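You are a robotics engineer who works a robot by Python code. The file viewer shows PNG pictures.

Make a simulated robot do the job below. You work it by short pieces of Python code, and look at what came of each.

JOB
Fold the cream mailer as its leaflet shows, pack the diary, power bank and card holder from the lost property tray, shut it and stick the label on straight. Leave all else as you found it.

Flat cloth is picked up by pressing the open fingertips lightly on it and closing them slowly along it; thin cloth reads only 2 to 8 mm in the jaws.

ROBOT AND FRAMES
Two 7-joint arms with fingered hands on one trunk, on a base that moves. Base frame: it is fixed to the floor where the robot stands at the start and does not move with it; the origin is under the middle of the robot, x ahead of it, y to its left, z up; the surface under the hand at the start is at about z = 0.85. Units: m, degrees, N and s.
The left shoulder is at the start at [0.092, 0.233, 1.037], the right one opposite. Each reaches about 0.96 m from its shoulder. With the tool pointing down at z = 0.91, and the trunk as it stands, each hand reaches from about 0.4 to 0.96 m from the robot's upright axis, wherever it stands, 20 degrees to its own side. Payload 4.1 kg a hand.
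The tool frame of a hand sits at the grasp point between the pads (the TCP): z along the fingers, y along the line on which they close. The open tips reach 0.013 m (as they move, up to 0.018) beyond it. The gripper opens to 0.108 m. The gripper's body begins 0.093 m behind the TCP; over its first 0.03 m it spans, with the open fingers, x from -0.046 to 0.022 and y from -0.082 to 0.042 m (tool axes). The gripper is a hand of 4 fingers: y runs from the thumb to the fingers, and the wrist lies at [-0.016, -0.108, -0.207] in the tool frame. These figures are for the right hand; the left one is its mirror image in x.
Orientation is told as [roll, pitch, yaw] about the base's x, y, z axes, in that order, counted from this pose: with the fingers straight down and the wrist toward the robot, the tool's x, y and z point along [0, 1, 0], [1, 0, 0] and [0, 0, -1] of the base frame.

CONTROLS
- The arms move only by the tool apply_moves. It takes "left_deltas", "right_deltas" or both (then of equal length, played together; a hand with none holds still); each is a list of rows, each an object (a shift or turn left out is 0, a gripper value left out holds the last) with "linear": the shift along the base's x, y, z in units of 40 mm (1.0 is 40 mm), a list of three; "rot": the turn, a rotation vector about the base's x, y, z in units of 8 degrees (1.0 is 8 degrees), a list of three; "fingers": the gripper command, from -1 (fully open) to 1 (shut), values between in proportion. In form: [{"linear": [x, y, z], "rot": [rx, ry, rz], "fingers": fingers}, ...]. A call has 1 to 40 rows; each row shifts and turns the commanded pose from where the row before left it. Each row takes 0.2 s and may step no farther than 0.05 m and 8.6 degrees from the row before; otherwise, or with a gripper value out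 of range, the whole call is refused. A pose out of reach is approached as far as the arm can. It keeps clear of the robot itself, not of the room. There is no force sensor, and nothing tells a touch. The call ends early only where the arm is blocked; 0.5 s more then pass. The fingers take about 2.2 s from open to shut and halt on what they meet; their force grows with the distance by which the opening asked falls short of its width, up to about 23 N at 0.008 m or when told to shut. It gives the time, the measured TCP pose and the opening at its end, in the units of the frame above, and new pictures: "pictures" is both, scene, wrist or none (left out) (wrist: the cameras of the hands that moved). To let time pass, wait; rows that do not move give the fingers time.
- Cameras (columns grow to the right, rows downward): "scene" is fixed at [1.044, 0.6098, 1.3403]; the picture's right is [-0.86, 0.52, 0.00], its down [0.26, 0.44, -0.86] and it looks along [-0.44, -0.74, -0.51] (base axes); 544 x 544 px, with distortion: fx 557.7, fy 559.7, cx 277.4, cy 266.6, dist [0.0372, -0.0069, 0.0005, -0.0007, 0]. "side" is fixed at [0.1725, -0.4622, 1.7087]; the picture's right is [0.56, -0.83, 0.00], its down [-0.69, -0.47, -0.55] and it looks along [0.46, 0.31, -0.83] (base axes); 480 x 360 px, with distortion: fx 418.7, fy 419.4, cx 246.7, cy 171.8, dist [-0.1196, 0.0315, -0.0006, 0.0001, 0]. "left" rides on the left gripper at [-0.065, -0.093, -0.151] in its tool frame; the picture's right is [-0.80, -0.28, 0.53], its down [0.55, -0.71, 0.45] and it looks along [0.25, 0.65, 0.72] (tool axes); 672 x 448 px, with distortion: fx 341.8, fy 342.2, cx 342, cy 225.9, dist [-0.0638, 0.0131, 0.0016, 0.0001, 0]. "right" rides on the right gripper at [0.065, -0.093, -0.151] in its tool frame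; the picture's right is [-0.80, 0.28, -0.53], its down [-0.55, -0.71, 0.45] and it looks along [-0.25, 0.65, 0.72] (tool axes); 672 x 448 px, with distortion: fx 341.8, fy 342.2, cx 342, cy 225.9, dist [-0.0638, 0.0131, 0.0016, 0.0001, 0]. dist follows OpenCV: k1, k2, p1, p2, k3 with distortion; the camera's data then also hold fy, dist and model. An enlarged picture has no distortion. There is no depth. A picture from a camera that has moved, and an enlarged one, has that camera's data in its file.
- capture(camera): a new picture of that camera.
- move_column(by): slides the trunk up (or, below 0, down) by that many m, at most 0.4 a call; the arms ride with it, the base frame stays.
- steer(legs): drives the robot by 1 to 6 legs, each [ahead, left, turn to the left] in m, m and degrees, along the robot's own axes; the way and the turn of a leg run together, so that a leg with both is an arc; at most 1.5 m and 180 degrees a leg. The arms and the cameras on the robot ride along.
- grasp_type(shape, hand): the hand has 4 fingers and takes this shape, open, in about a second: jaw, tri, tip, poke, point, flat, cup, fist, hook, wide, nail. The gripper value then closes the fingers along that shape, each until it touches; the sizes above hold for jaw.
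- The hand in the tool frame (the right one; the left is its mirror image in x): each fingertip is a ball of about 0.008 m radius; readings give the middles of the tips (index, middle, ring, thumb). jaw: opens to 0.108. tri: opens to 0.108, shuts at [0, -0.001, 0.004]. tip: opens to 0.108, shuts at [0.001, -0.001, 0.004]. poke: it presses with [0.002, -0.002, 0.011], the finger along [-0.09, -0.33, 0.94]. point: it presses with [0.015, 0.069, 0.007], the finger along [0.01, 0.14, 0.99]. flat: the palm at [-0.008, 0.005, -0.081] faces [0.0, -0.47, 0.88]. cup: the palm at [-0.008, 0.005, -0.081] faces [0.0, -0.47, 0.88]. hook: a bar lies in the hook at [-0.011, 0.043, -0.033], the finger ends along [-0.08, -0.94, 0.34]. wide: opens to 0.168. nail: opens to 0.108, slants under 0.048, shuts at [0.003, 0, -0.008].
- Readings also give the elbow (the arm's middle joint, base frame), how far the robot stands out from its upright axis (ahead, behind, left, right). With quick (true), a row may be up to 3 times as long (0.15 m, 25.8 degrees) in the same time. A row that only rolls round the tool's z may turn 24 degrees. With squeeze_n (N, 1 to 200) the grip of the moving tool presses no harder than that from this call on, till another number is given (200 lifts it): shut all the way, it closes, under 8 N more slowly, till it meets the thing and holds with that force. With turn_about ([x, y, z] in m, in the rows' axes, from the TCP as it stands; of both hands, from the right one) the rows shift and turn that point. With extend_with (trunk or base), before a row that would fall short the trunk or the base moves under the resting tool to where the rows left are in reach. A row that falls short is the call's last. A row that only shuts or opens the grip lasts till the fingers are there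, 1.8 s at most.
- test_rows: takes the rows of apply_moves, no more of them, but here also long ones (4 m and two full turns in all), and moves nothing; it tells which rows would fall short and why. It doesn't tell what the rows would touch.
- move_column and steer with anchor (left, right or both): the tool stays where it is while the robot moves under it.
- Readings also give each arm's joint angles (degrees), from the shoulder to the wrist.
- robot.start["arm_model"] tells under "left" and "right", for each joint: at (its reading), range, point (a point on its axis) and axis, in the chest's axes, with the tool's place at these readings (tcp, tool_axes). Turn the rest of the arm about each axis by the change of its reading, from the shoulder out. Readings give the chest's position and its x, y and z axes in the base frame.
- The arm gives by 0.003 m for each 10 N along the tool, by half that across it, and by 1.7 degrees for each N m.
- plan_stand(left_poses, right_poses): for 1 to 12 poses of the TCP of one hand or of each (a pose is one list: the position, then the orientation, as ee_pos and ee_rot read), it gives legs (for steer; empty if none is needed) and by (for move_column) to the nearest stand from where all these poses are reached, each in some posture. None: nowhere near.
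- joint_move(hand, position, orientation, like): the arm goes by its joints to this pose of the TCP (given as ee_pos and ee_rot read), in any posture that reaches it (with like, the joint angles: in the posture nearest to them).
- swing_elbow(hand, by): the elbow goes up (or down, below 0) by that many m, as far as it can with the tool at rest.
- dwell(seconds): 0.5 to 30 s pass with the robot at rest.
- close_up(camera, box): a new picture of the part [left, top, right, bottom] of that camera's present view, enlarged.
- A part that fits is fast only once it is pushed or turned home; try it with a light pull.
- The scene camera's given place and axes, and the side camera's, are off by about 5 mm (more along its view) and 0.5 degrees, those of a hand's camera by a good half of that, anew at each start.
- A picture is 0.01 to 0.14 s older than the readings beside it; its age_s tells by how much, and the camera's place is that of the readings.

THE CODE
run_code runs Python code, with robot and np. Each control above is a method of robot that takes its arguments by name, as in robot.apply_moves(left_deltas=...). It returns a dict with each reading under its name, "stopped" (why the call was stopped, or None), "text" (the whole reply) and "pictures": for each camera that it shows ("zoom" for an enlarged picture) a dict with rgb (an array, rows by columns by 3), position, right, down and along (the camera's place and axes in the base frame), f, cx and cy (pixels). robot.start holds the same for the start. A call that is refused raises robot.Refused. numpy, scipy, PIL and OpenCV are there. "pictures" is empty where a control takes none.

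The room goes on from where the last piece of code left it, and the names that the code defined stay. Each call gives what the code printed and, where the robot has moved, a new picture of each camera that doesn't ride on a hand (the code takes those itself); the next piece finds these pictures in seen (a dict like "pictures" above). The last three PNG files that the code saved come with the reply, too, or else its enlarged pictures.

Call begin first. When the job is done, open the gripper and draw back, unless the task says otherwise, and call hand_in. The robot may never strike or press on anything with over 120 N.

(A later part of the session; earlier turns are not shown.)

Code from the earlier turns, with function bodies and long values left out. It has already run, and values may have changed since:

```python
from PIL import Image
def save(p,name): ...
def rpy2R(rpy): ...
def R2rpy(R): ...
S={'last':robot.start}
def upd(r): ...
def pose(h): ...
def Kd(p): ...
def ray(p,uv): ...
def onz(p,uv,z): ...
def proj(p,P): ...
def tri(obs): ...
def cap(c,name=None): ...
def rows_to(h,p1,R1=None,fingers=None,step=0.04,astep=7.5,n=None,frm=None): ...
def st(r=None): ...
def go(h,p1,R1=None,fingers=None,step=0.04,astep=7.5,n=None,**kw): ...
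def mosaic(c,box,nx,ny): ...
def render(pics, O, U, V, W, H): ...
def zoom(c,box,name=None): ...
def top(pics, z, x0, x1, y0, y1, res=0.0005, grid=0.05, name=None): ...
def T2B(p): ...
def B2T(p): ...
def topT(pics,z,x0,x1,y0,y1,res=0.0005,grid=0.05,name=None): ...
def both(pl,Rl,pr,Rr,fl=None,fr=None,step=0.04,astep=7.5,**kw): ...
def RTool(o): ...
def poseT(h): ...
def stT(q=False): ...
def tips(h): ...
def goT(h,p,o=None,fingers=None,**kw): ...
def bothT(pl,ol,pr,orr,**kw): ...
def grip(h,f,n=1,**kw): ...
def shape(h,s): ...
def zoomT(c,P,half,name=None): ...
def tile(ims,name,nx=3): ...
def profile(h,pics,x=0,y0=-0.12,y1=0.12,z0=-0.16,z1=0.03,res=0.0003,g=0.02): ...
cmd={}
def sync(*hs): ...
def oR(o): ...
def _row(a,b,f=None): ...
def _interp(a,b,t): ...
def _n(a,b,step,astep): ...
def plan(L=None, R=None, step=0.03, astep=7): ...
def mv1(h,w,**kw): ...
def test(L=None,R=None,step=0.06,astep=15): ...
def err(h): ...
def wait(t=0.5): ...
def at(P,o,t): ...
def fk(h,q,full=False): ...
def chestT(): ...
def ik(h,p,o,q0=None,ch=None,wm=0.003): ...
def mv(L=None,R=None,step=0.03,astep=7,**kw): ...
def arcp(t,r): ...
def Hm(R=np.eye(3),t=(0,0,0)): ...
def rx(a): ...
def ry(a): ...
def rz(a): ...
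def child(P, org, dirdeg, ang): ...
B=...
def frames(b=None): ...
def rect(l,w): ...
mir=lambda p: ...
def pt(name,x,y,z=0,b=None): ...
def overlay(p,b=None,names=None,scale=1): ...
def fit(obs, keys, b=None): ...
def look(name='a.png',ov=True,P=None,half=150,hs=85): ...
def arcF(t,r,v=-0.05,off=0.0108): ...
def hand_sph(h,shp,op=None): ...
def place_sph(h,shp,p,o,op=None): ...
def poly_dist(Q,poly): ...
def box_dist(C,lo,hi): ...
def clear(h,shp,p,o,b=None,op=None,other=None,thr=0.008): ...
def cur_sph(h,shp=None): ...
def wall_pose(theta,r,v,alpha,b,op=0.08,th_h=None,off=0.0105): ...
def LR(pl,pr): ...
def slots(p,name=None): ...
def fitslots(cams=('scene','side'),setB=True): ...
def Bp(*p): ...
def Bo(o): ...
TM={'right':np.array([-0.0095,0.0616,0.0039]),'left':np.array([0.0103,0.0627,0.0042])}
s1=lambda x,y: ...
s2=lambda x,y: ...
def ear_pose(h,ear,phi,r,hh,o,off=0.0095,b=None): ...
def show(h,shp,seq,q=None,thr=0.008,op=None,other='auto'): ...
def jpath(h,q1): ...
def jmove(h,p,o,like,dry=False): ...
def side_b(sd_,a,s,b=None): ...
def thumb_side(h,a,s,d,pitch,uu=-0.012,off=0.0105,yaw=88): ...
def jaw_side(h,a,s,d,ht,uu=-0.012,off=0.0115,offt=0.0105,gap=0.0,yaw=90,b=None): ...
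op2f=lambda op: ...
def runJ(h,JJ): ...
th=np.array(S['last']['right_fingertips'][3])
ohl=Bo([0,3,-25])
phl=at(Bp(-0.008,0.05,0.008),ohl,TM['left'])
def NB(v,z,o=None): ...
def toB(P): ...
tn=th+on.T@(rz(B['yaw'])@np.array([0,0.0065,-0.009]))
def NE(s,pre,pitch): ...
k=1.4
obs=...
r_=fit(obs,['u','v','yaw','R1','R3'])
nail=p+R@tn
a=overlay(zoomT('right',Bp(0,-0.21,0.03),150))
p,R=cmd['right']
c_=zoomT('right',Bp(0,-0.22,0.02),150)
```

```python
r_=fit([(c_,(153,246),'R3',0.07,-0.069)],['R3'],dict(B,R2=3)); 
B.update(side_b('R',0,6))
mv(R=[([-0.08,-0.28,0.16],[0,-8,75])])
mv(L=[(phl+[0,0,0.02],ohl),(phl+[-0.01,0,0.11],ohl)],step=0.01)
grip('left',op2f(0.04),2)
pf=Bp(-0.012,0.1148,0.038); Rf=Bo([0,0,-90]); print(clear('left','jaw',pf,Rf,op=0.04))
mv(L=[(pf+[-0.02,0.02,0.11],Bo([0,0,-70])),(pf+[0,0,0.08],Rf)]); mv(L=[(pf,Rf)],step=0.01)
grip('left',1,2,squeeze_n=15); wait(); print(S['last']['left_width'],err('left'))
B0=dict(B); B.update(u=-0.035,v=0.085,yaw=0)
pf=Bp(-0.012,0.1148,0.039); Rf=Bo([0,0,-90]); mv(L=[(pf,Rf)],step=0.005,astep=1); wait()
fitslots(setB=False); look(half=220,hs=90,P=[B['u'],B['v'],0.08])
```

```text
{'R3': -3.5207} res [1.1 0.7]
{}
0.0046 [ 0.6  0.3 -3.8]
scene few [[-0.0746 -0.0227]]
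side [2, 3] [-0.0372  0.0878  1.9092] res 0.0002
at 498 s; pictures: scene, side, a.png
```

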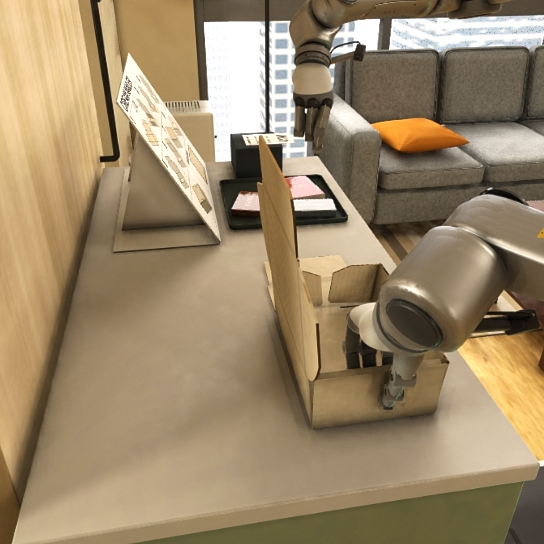

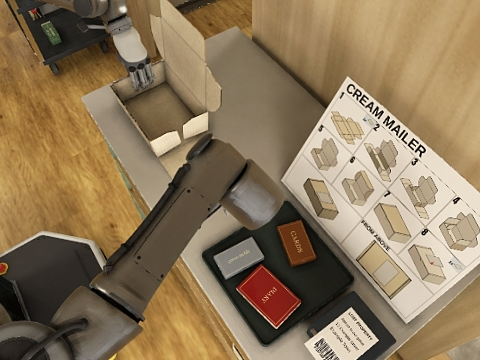

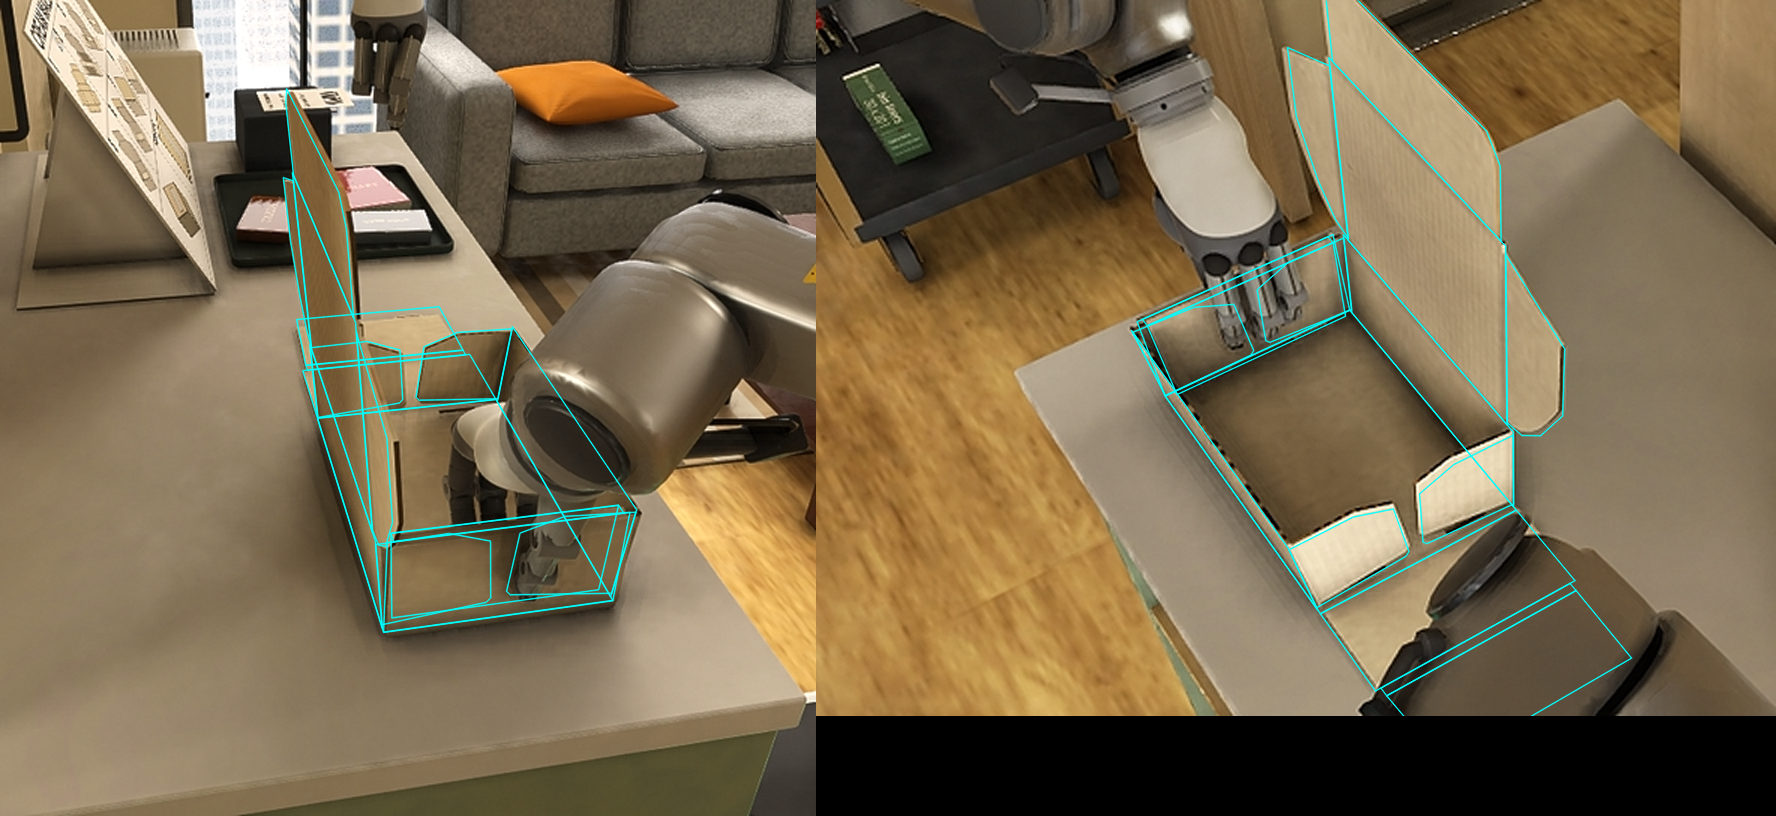

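```python
B.update(u=-0.0365,v=0.087,yaw=1.0); B.update(side_b('R',0,0))
mv(L=[(pf+[0,0,-0.002],Rf)],step=0.002)
on=Bo([0,-8,90]); tn=th+on.T@(rz(B['yaw'])@np.array([0,0.0065,-0.009]))
mv(R=[NB(-0.29,0.10),NB(-0.29,0.025)]); mv(R=[NB(-0.29,0.0085)],step=0.003); wait()
for z in (0.007,0.0055,0.004):
    mv(R=[NB(-0.29,z)],step=0.003); wait(); print(z,err('right'),tips('right')[3])
    if err('right')[2]>0.8: break
zc=z
for v in (-0.280,-0.275,-0.271,-0.268,-0.265):
    mv(R=[NB(v,zc)],step=0.003); wait(); vb=toB(tips('right')[3])[1]; print(v,err('right'),vb,S['last']['right_fingertips'][3],err('left'))
    if v-vb>0.0055: break
Image.fromarray(overlay(zoomT('right',Bp(0,-0.23,0.0),130))).save('a.png')
```

```text
0.007 [-0.3  1.1  2.1] [-0.0326 -0.2019  0.0096]
-0.28 [-0.8  1.6  2.1] -0.2788647951167501 [-0.0009, -0.0305, -0.0089] [ 0.8 -0.3 -0.3]
-0.275 [-0.8  1.5  1. ] -0.2739544401736471 [-0.0009, -0.0305, -0.0089] [ 0.9 -0.2 -0.2]
-0.271 [ 1.1 -0.3  1.6] -0.2734094710291012 [-0.001, -0.0322, -0.0085] [ 0.1  1.4 -0.6]
-0.268 [1.3 0.2 2.3] -0.26990217029391567 [-0.0025, -0.0321, -0.009] [0.4 1.3 0.1]
-0.265 [ 1.4 -1.6  1.3] -0.26774412421798643 [-0.0017, -0.0311, -0.0091] [1.8 3.2 0.6]
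at 512 s; pictures: scene, side, a.png
```

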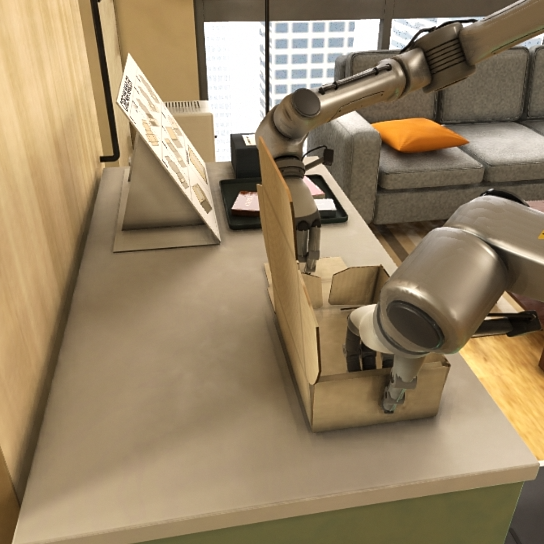

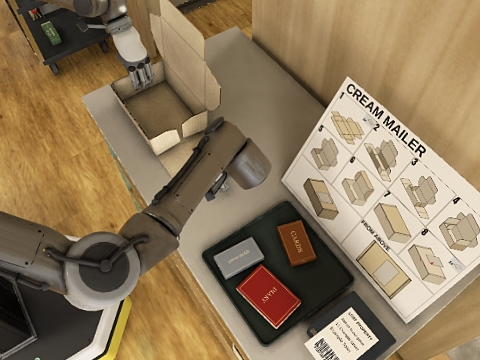

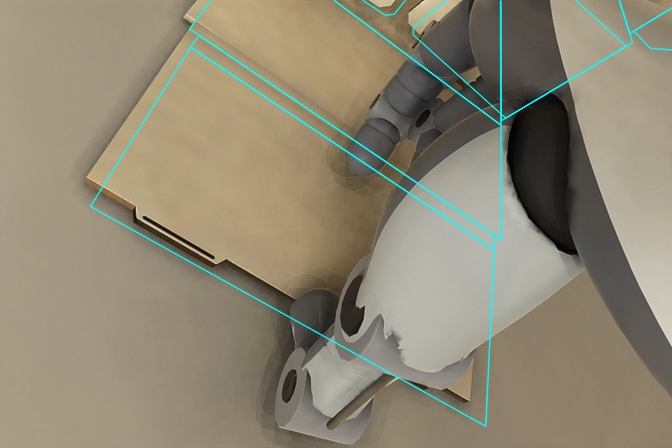

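```python
mv(R=[NE(s,p_,pi) for s,p_,pi in((5,0.011,-8),(10,0.011,-8),(18,0.011,-6),(26,0.0105,-3),(34,0.010,1),(42,0.009,5))],step=0.003,astep=2); wait(); print(err('right'),S['last']['right_fingertips'][3],err('left'))
B.update(side_b('R',0,42)); a=overlay(zoomT('right',Bp(0,-0.22,0.02),150))
mv(R=[NE(s,p_,pi) for s,p_,pi in((50,0.008,9),(58,0.007,13),(66,0.006,17))],step=0.003,astep=2); wait(); print(err('right'),S['last']['right_fingertips'][3],err('left'))
B.update(side_b('R',0,66)); tile([a,overlay(zoomT('right',Bp(0,-0.21,0.03),150))],'a.png',2)
```

```text
[ 0.1 -0.4  2.5] [-0.0001, -0.0296, -0.0089] [0.4 4.4 0.5]
[0.8 1.9 1.9] [-0.0007, -0.0293, -0.0086] [0.4 4.8 0.7]
at 519 s; pictures: scene, side, a.png
```

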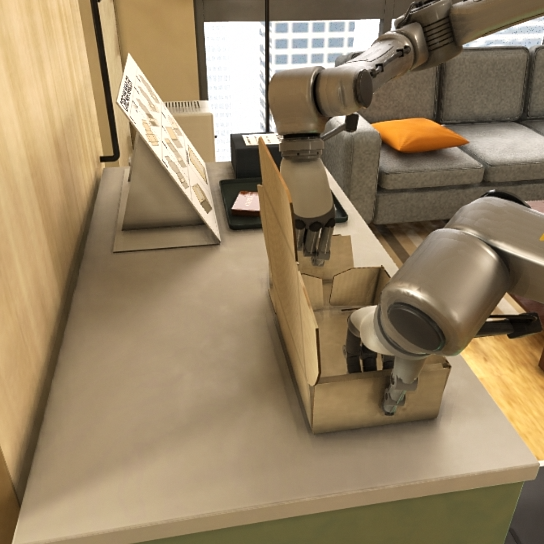

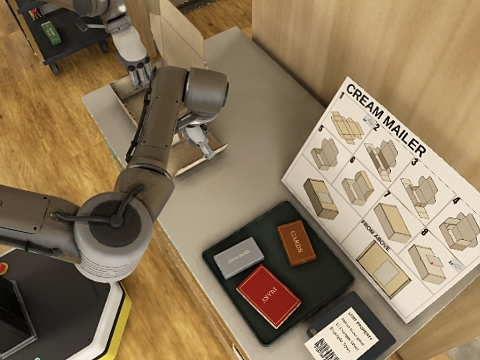

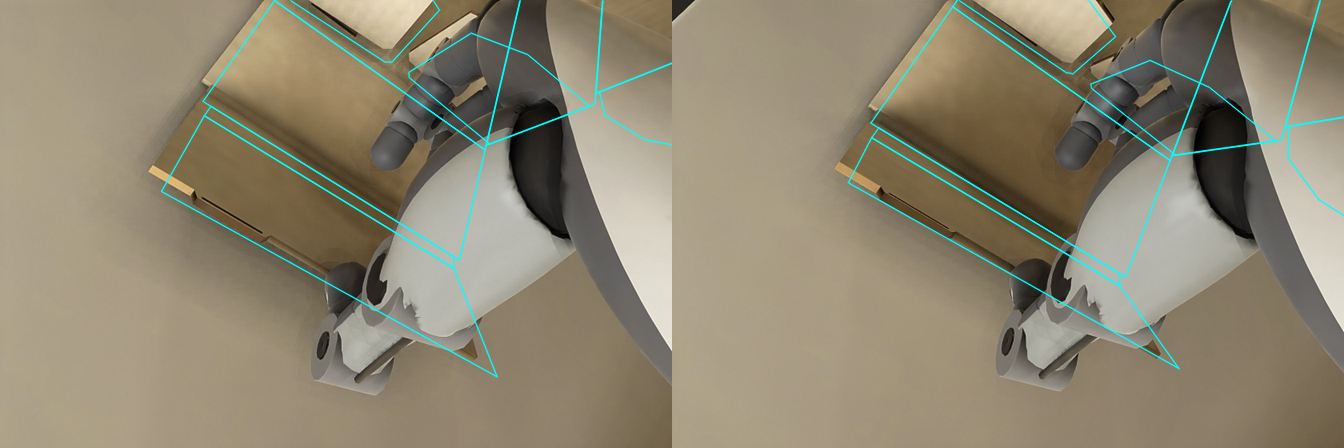

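```python
mv(R=[NE(s,p_,pi) for s,p_,pi in((71,0.0055,19),(76,0.005,21))],step=0.003,astep=2); wait()
mv(R=[NE(s,p_,pi) for s,p_,pi in((66,0.003,15),(55,0.0,8),(50,-0.012,0),(45,-0.035,-8))],step=0.005,astep=3); wait()
B.update(side_b('R',0,30)); c_=zoomT('right',Bp(0,-0.22,0.02),150); d_=zoomT('side',Bp(0,-0.2,0.02),45); tile([overlay(c_,scale=1.4),overlay(d_,scale=1.4)],'a.png',2); print(err('left'))
```

```text
[-0.4  0.9 -1.6]
at 526 s; pictures: scene, side, a.png
```

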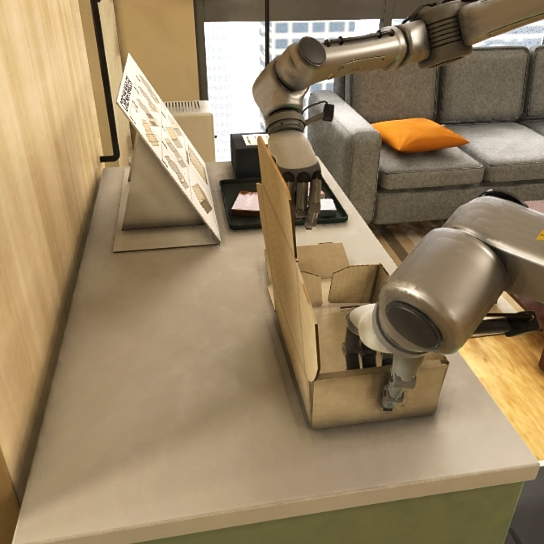

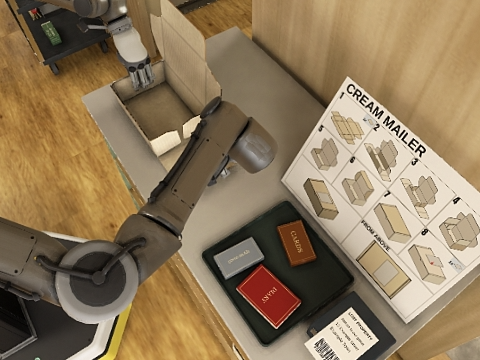

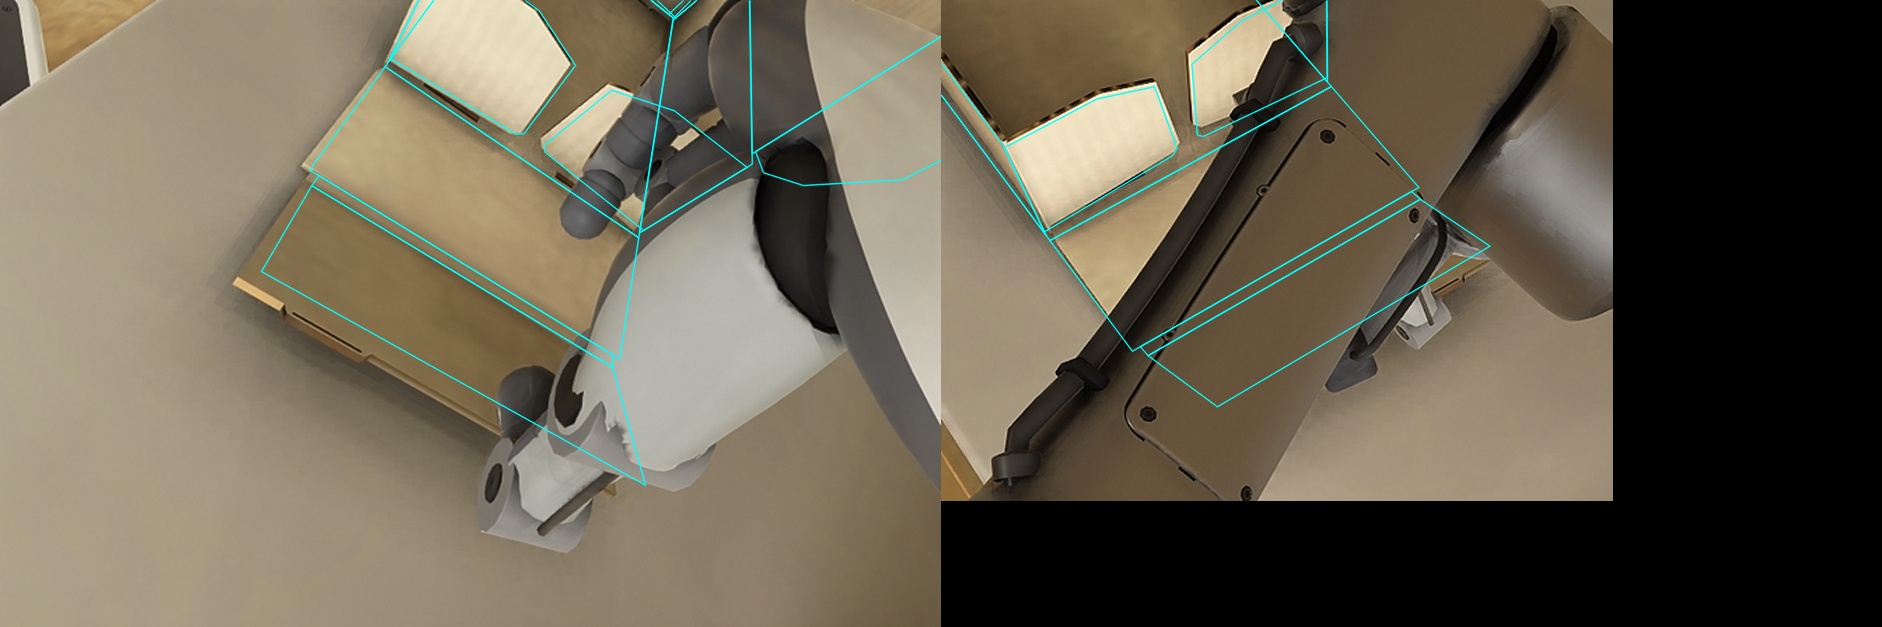

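```python
B.update(side_b('R',0,26))
grip('left',op2f(0.04),2); mv(L=[(pf+[0,0,0.085],Rf)],step=0.01); grip('left',-1,2)
fitslots(setB=False)
ohl=Bo([0,3,-25]); phl=at(Bp(-0.012,0.052,0.008),ohl,TM['left']); print(clear('left','jaw',phl,ohl,thr=0.012))
mv(L=[(phl+[0,0,0.12],ohl)]); mv(L=[(phl+[0,0,0.012],ohl)],step=0.02); mv(L=[(phl+[0,0,-0.004],ohl)],step=0.004); wait(); print(err('left'))
AS=((0,12,0.10,-15,0.008),(0,20,0.058,-15,0.010),(10,32,0.055,-18,0.011),(25,38,0.054,-22,0.011),(45,44,0.054,-25,0.0105),(60,47,0.054,-25,0.0105),(75,50,0.054,-22,0.0105),(88,52,0.054,-16,0.0105),(88,64,0.053,-12,0.0105),(85,78,0.052,-8,0.0115),(80,95,0.052,0,0.012),(75,112,0.052,5,0.013),(70,128,0.052,10,0.013))
T1=[thumb_side('right',a,s,d,pi,off=of) for a,s,d,pi,of in AS]
show('right','nail',T1); W=[(p,R) for p,R,_ in T1]; test(R=W)
print(clear('right','nail',*W[0]),clear('right','nail',*W[1]),tips('right')[3])
```

```text
scene few []
side few [[-0.0743 -0.0236]]
{'base:iT': -1, 'base:mT': -1, 'table:iT': 2, 'table:mT': 2, 'base:m2': 3, 'base:rT': 3, 'base:i2': 4, 'table:i2': 6, 'table:m2': 6, 'table:rT': 6, 'base:r2': 8, 'table:tT': 11, 'table:r2': 11}
[ 0.8 -0.2  3.5]
0 [-0.043 -0.179  0.015] ik 0.0 40 {'table:tT': 8}
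1 [-0.043 -0.138  0.013] ik 0.0 43 {'R3:tT': 0, 'R3:t2': 0, 'R3:t1': 3, 'table:tT': 6, 'table:t2': 7}
2 [-0.044 -0.126  0.048] ik 0.0 42 {'R3:tT': 1, 'R3:t2': 3, 'R3:t1': 7}
3 [-0.044 -0.105  0.085] ik 0.0 42 {'R3:tT': 1, 'R3:t2': 5}
4 [-0.045 -0.066  0.12 ] ik 0.0 44 {'R3:tT': 1, 'R3:t2': 6}
5 [-0.045 -0.031  0.133] ik 0.0 46 {'R3:tT': 1, 'R3:t2': 6}
6 [-0.046  0.006  0.134] ik 0.0 48 {'R3:tT': 1, 'R3:t2': 6}
7 [-0.046  0.036  0.125] ik 0.0 47 {'R3:tT': 1, 'R3:t2': 5}
8 [-0.047  0.044  0.114] ik 0.0 47 {'R3:tT': 1, 'R3:t2': 5}
9 [-0.047  0.045  0.103] ik 0.0 47 {'R3:tT': 2, 'R3:t2': 5}
10 [-0.047  0.042  0.088] ik 0.0 47 {'R3:tT': 2, 'R3:t2': 5}
11 [-0.047  0.038  0.074] ik 0.0 48 {'R3:tT': 3, 'R3:t2': 6}
12 [-0.047  0.031  0.059] ik 0.0 50 {'R3:tT': 3, 'R3:t2': 5}
14 rows: every row is in reach
right fingertips at the last pose, as now bent (base frame): [[0.64, 0.13, 0.911], [0.639, 0.104, 0.958], [0.654, 0.095, 0.969], [0.619, 0.076, 0.922]]
{'R3:iT': -2, 'R3:i2': 2, 'R3:m1': 8, 'table:tT': 8} {'R3:t1': 5, 'R3:tT': 6, 'table:tT': 6, 'R3:t2': 7, 'table:t2': 7} [-0.0336 -0.1931  0.0846]
at 537 s; pictures: scene, side, 635_zoom.png, 636_zoom.png
```

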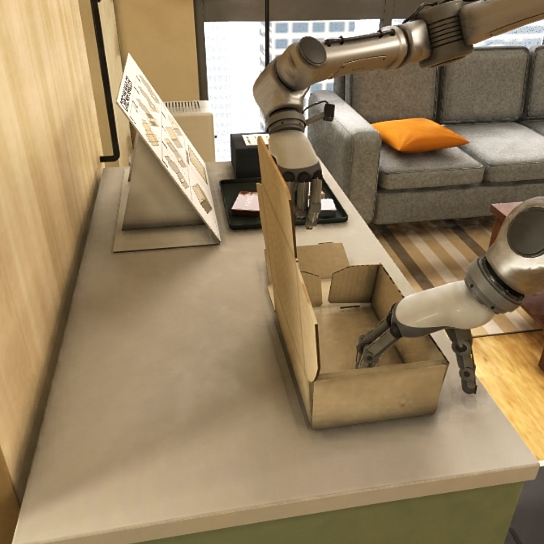

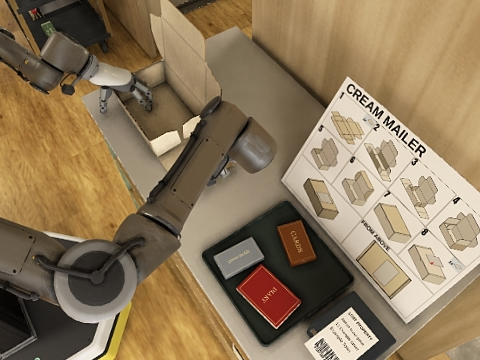

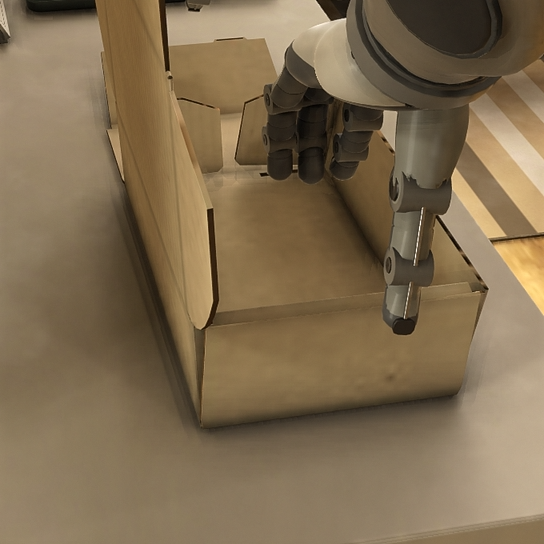

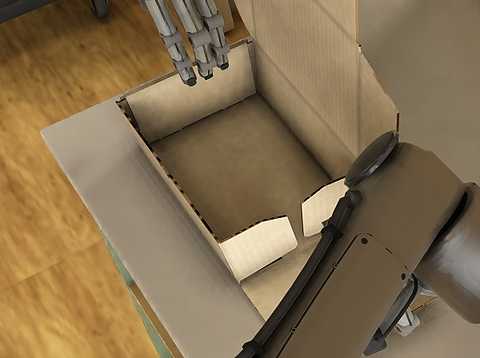

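```python
T1[0]=thumb_side('right',0,14,0.088,-21,off=0.008); T1[1]=thumb_side('right',0,22,0.057,-19,off=0.010); W=[(p,R) for p,R,_ in T1]
print(clear('right','nail',*W[0]),clear('right','nail',*W[1]))
mv(R=[(W[0][0]+[0,-0.003,0.05],W[0][1])],step=0.015); mv(R=W[:2],step=0.006)
mv(R=W[2:6],step=0.006,astep=3); wait(); B.update(T1[5][2]); 
ims=[overlay(zoomT('scene',Bp(0,-0.13,0.08),90)),overlay(zoomT('right',Bp(0,-0.13,0.06),200))]
mv(R=W[6:8],step=0.006,astep=3); wait(); B.update(T1[7][2]); print(err('left'),err('right'))
ims+=[overlay(zoomT('scene',Bp(0,-0.13,0.08),90)),overlay(zoomT('right',Bp(0,-0.11,0.06),200))]
tile(ims,'a.png',2)
```

```text
{} {'R3:tT': 4, 'R3:t2': 5, 'R3:t1': 6, 'table:tT': 8}
[ 2.6 -0.7  3. ] [0.4 1.6 0.7]
at 553 s; pictures: scene, side, a.png
```

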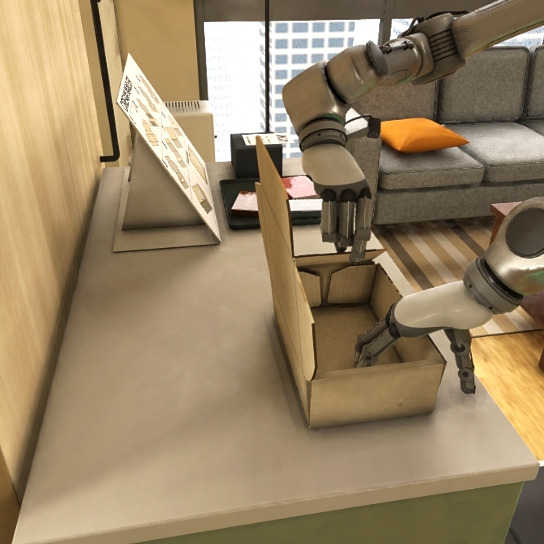

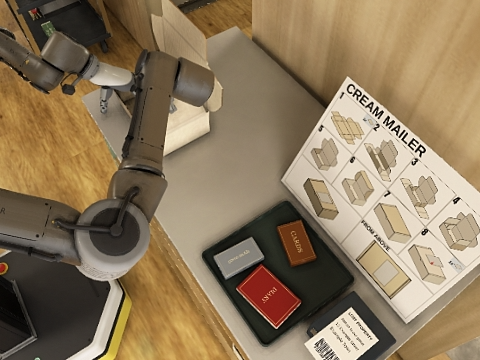

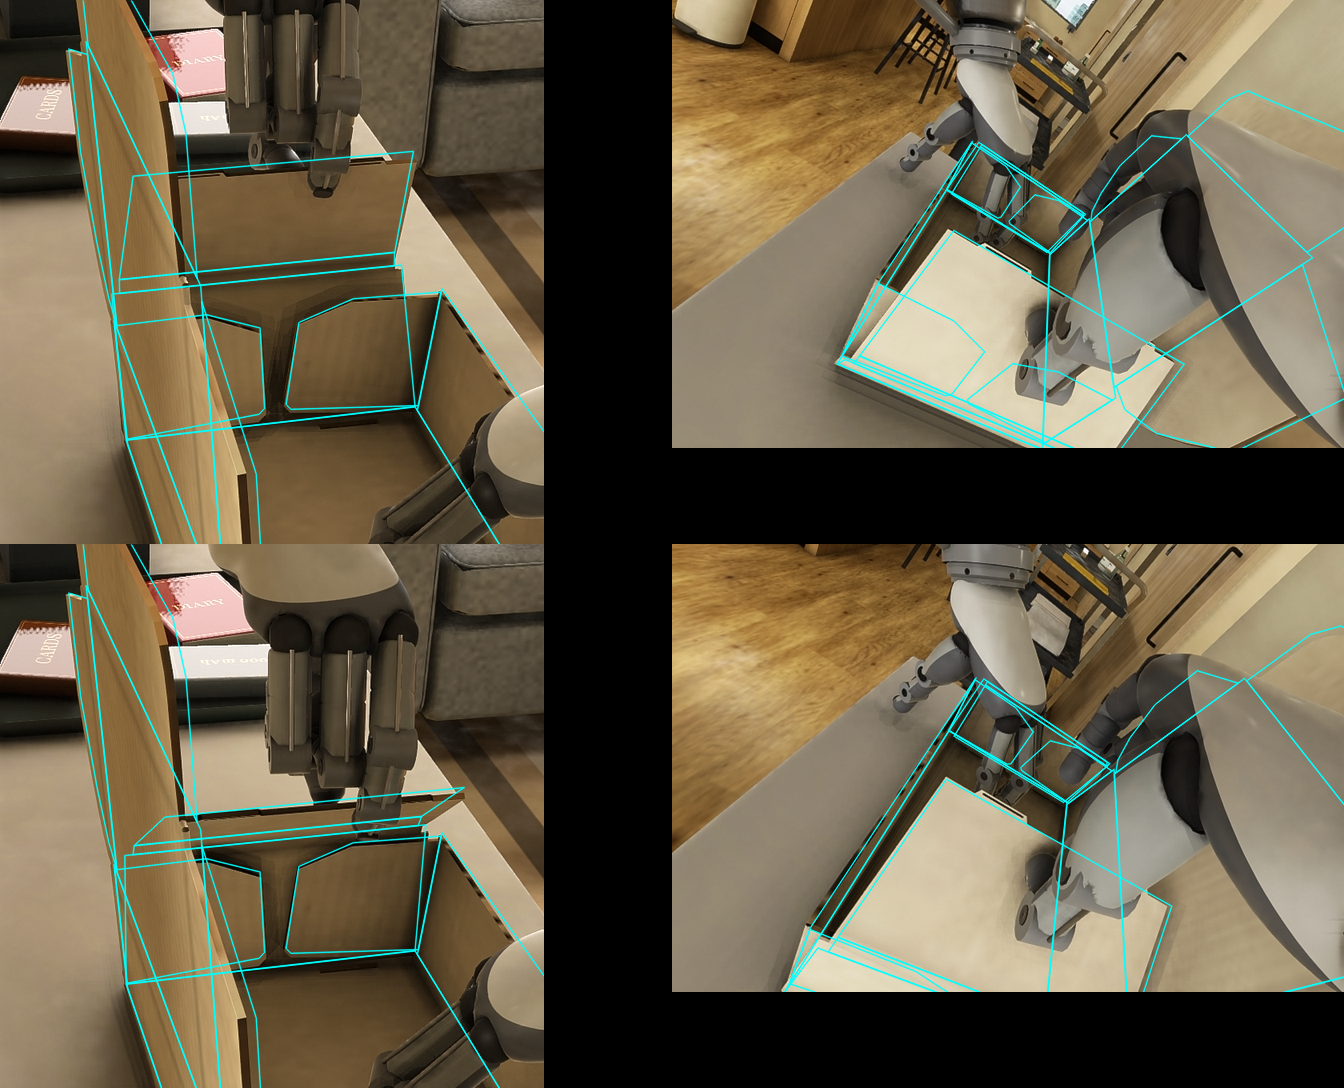

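```python
mv(R=W[8:],step=0.005,astep=3); wait(); B.update(side_b('R',87,112)); print(err('left'),err('right'))
ims=[overlay(zoomT('scene',Bp(0,-0.1,0.06),80))]
mv(R=[W[10],W[9],(W[8][0]+[0,-0.02,0.01],W[8][1]),(W[8][0]+[0,-0.06,0.05],W[8][1])],step=0.006,astep=3); wait()
B.update(side_b('R',66,78))
a=zoomT('scene',Bp(0,-0.1,0.06),80);c_=cap('right')
ims+=[overlay(a),overlay(c_)]
tile(ims,'a.png',2)
```

```text
[ 2.5 -0.5  3.2] [0.4 1.  0.4]
at 563 s; pictures: scene, side, a.png
```

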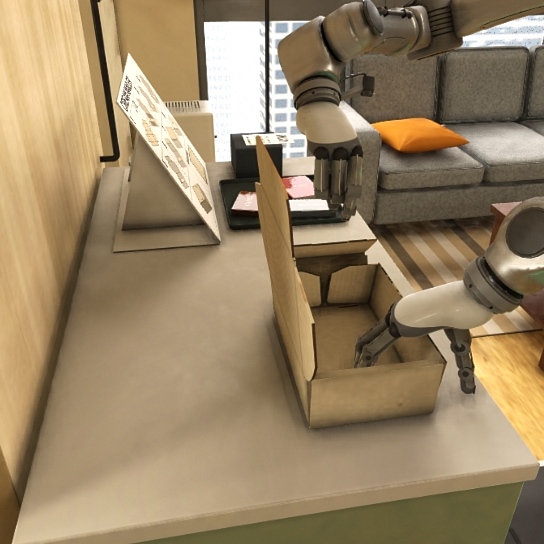

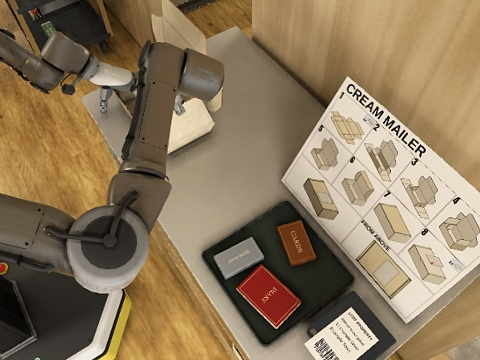

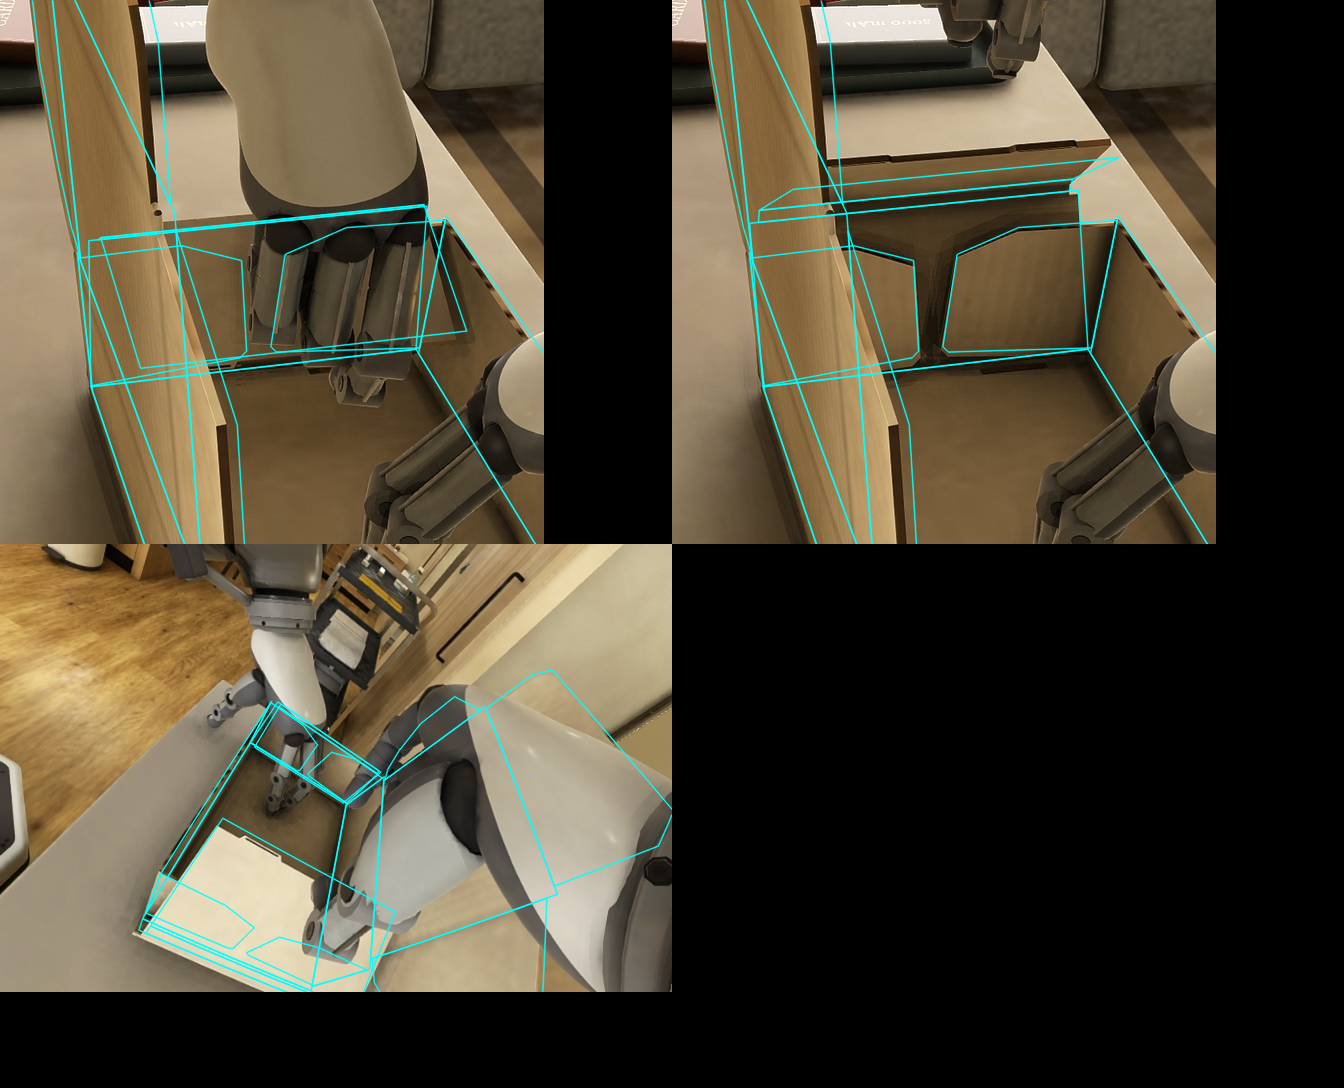

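```python
B.update(u=-0.0355,yaw=0.3); a0,s0=64,75; B.update(side_b('R',a0,s0))
J=[jaw_side('right',a_,s_,d,ht,gap=g,off=of) for a_,s_,d,ht,g,of in((a0,s0,0.05,0.085,0.015,0.025),(a0+5,s0+3,0.05,0.08,0.012,0.0115),(80,80,0.05,0.07,0.006,0.0115),(88,90,0.048,0.06,0.001,0.0115),(90,105,0.047,0.05,0,0.0115),(90,120,0.047,0.042,0,0.011),(90,135,0.047,0.036,0,0.010),(90,150,0.047,0.032,0,0.0095),(90,165,0.047,0.03,0,0.0095))]
q=None;oth=cur_sph('left')
for p,R,bb,op,pi in J:
    q,e,m=ik('right',p,R,q);print(p.round(3),round(op,3),round(pi),round(e,3),int(m),{k:v for k,v in clear('right','jaw',p,R,bb,op,oth,0.008).items() if k[0]!='R'})
mv(R=[(cmd['right'][0]+[0,-0.03,0.02],None)])
shape('right','jaw'); grip('right',op2f(J[0][3]),2,squeeze_n=200); print(S['last']['right_width'])
test(R=[(J[0][0]+[0,-0.01,0.06],J[0][1])]+[j[:2] for j in J])
mv(R=[(J[0][0]+[0,-0.01,0.06],J[0][1])]); mv(R=[J[0][:2]],step=0.01)
S['opright']=J[0][3]
runJ('right',J[1:5])
ims=[overlay(zoomT('scene',Bp(0,-0.1,0.05),60))]
runJ('right',J[5:8])
ims+=[overlay(zoomT('scene',Bp(0,-0.1,0.05),60))]
tile(ims,'a.png',2)
```

```text
[-0.047 -0.068  0.099] 0.063 -50 0.0 28 {}
[-0.047 -0.052  0.094] 0.061 -37 0.0 37 {}
[-0.047 -0.03   0.091] 0.059 -33 0.0 41 {}
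[-0.047 -0.014  0.081] 0.056 -27 0.0 46 {'efr:tT': 6}
[-0.047 -0.01   0.068] 0.054 -23 0.0 48 {'efr:tT': 3, 'efr:t2': 5}
[-0.047 -0.011  0.057] 0.051 -19 0.0 50 {'efr:tT': 3, 'efr:t2': 5}
[-0.047 -0.013  0.048] 0.043 -14 0.0 52 {'efr:tT': 3, 'efr:t2': 5}
[-0.047 -0.017  0.041] 0.034 -9 0.0 54 {'efr:tT': 3, 'efr:t2': 5}
[-0.047 -0.022  0.036] 0.023 -2 0.0 53 {'efr:tT': 4, 'efr:t2': 5}
0.0625
13 rows: every row is in reach
right fingertips at the last pose, as now bent (base frame): [[0.616, 0.092, 0.882], [0.633, 0.086, 0.883], [0.649, 0.08, 0.887], [0.6, 0.015, 0.881]]
[ 2.5 -0.4  3.2] [0.4 0.9 0.9] 0.0507 0.054226754459323914
[ 2.1 -0.6  3.2] [-0.3  1.4  2.3] 0.0341 0.03403515762093907
at 579 s; pictures: scene, side, a.png
```

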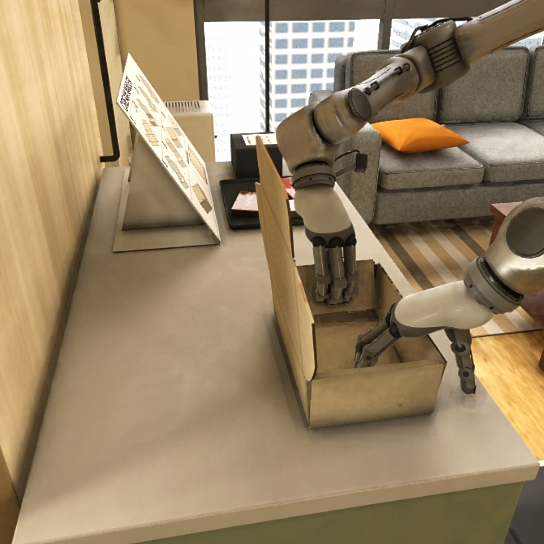

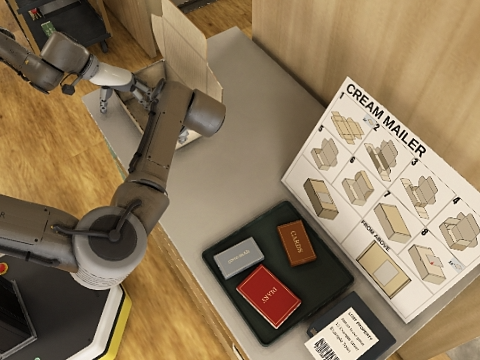

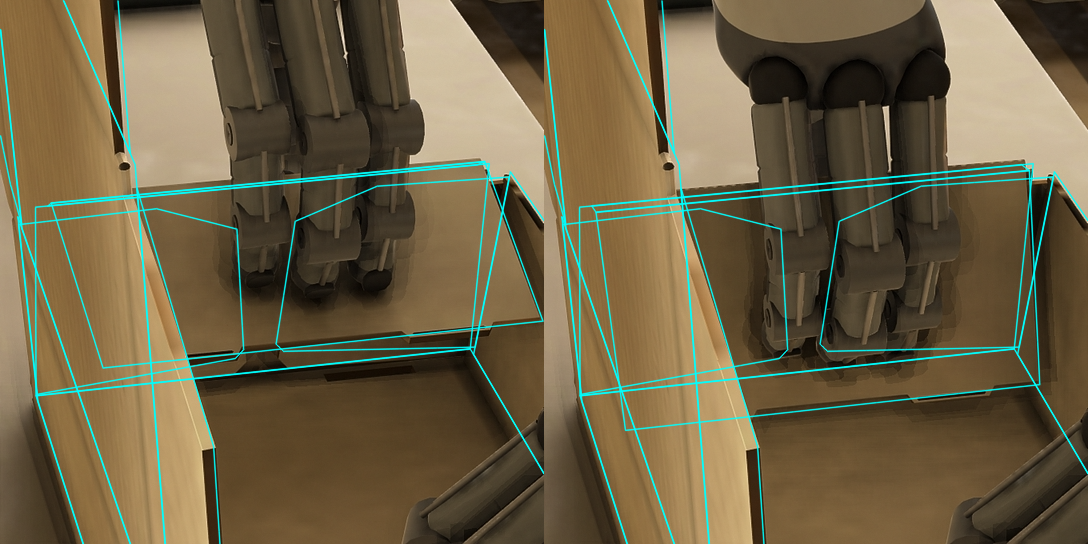

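```python
runJ('right',J[8:9])
pf=Bp(-0.012,-0.1148,0.029); Rf=Bo([0,0,90])
mv(R=[(pf,Rf,op2f(0.014))],step=0.002,astep=1); wait(); print(S['last']['right_width'])
grip('right',1,2); wait(); print(S['last']['right_width'],err('right'),tips('right'))
ims=[zoomT('scene',Bp(-0.02,-0.11,0.01),35),zoomT('left',Bp(0.0,-0.11,0.01),60)]
grip('right',op2f(0.026),2); wait(1)
ims+=[zoomT('scene',Bp(-0.02,-0.11,0.01),35),zoomT('left',Bp(0.0,-0.11,0.01),60)]
tile(ims,'a.png',2)
```

```text
[2.8 0.7 3.3] [-1.4  2.8  0.5] 0.0254 0.023306775513808733
0.0166
0.0119 [-1.3  1.6  2. ] [[-0.0582 -0.0156  0.0302]
 [-0.038  -0.0142  0.0298]
 [-0.0215 -0.0147  0.0338]
 [-0.0494 -0.0354  0.0318]]
at 588 s; pictures: scene, side, a.png
```

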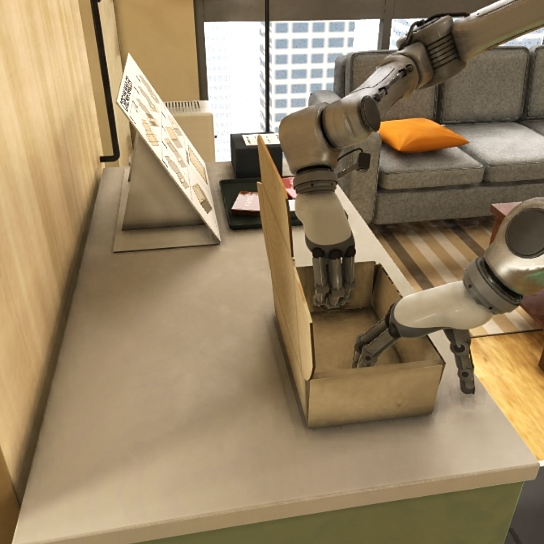

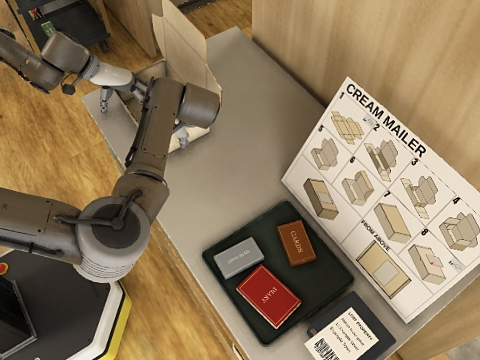

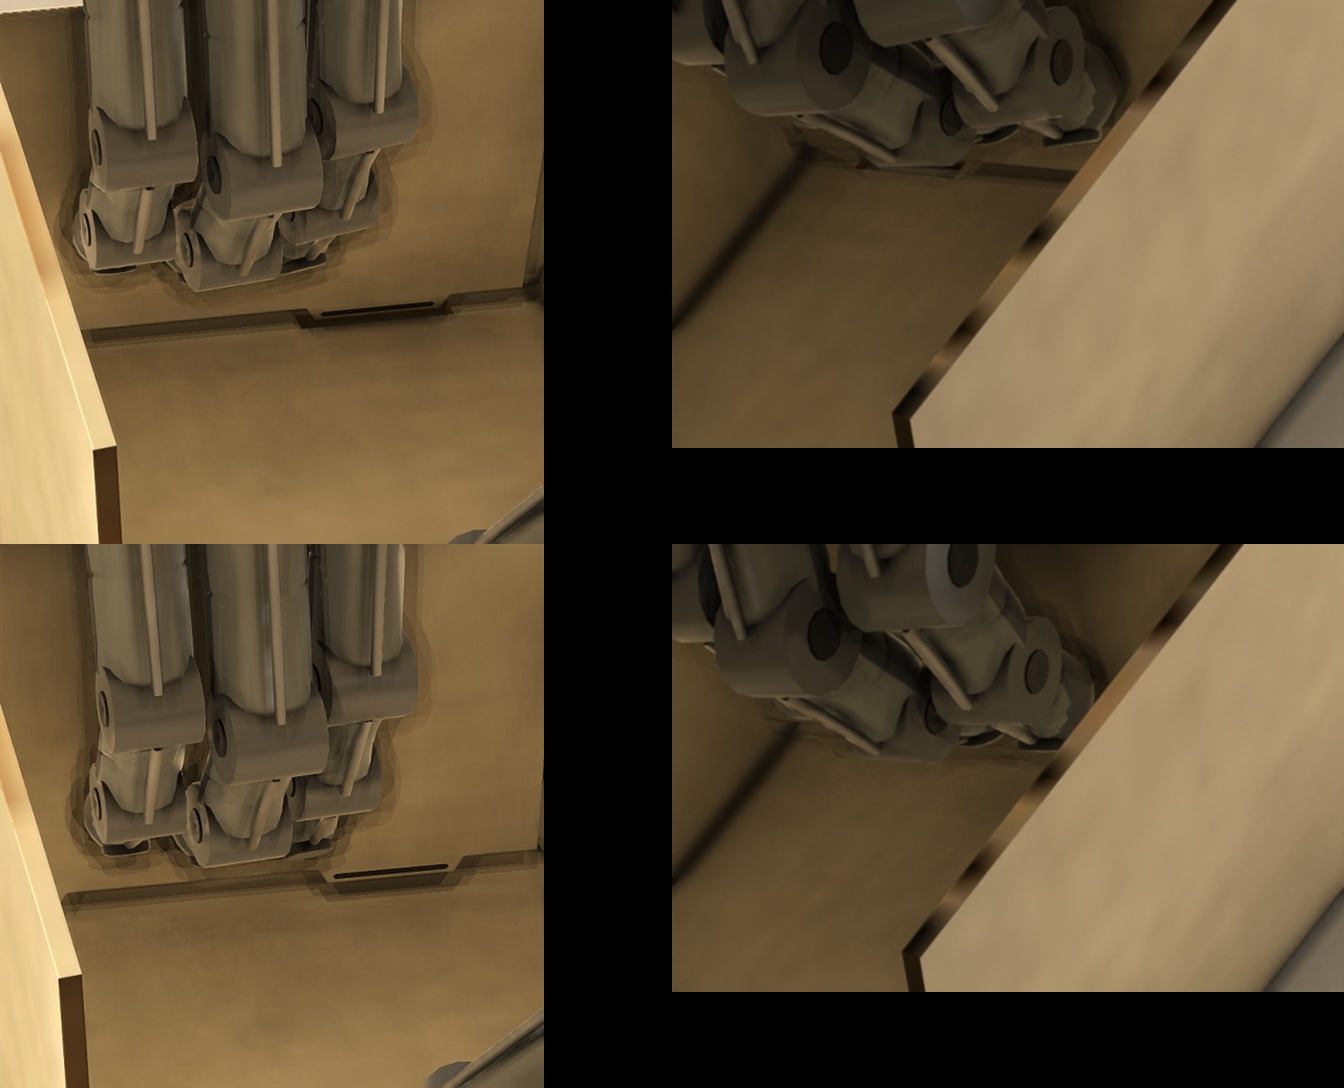

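```python
mv(R=[(pf+[0,0,0.003],Rf)],step=0.002)
grip('right',1,2); wait(); print(S['last']['right_width'],err('right'))
ims=[zoomT('scene',Bp(-0.02,-0.11,0.01),35)]
mv(R=[(pf+[0,0,-0.002],Bo([0,7,90]))],step=0.001,astep=1.5); wait(); print(S['last']['right_width'],err('right'),tips('right'))
ims+=[zoomT('scene',Bp(-0.02,-0.11,0.01),35),zoomT('scene',Bp(-0.02,-0.11,0.06),60),zoomT('left',Bp(0.0,-0.11,0.03),110)]
tile(ims,'a.png',2)
```

```text
0.0142 [-0.3 -3.2 -3.6]
0.0138 [-0.8 -1.4  1.3] [[-0.0556 -0.0158  0.0259]
 [-0.0381 -0.0148  0.0258]
 [-0.0205 -0.0144  0.0293]
 [-0.049  -0.0352  0.029 ]]
at 593 s; pictures: scene, side, a.png
```

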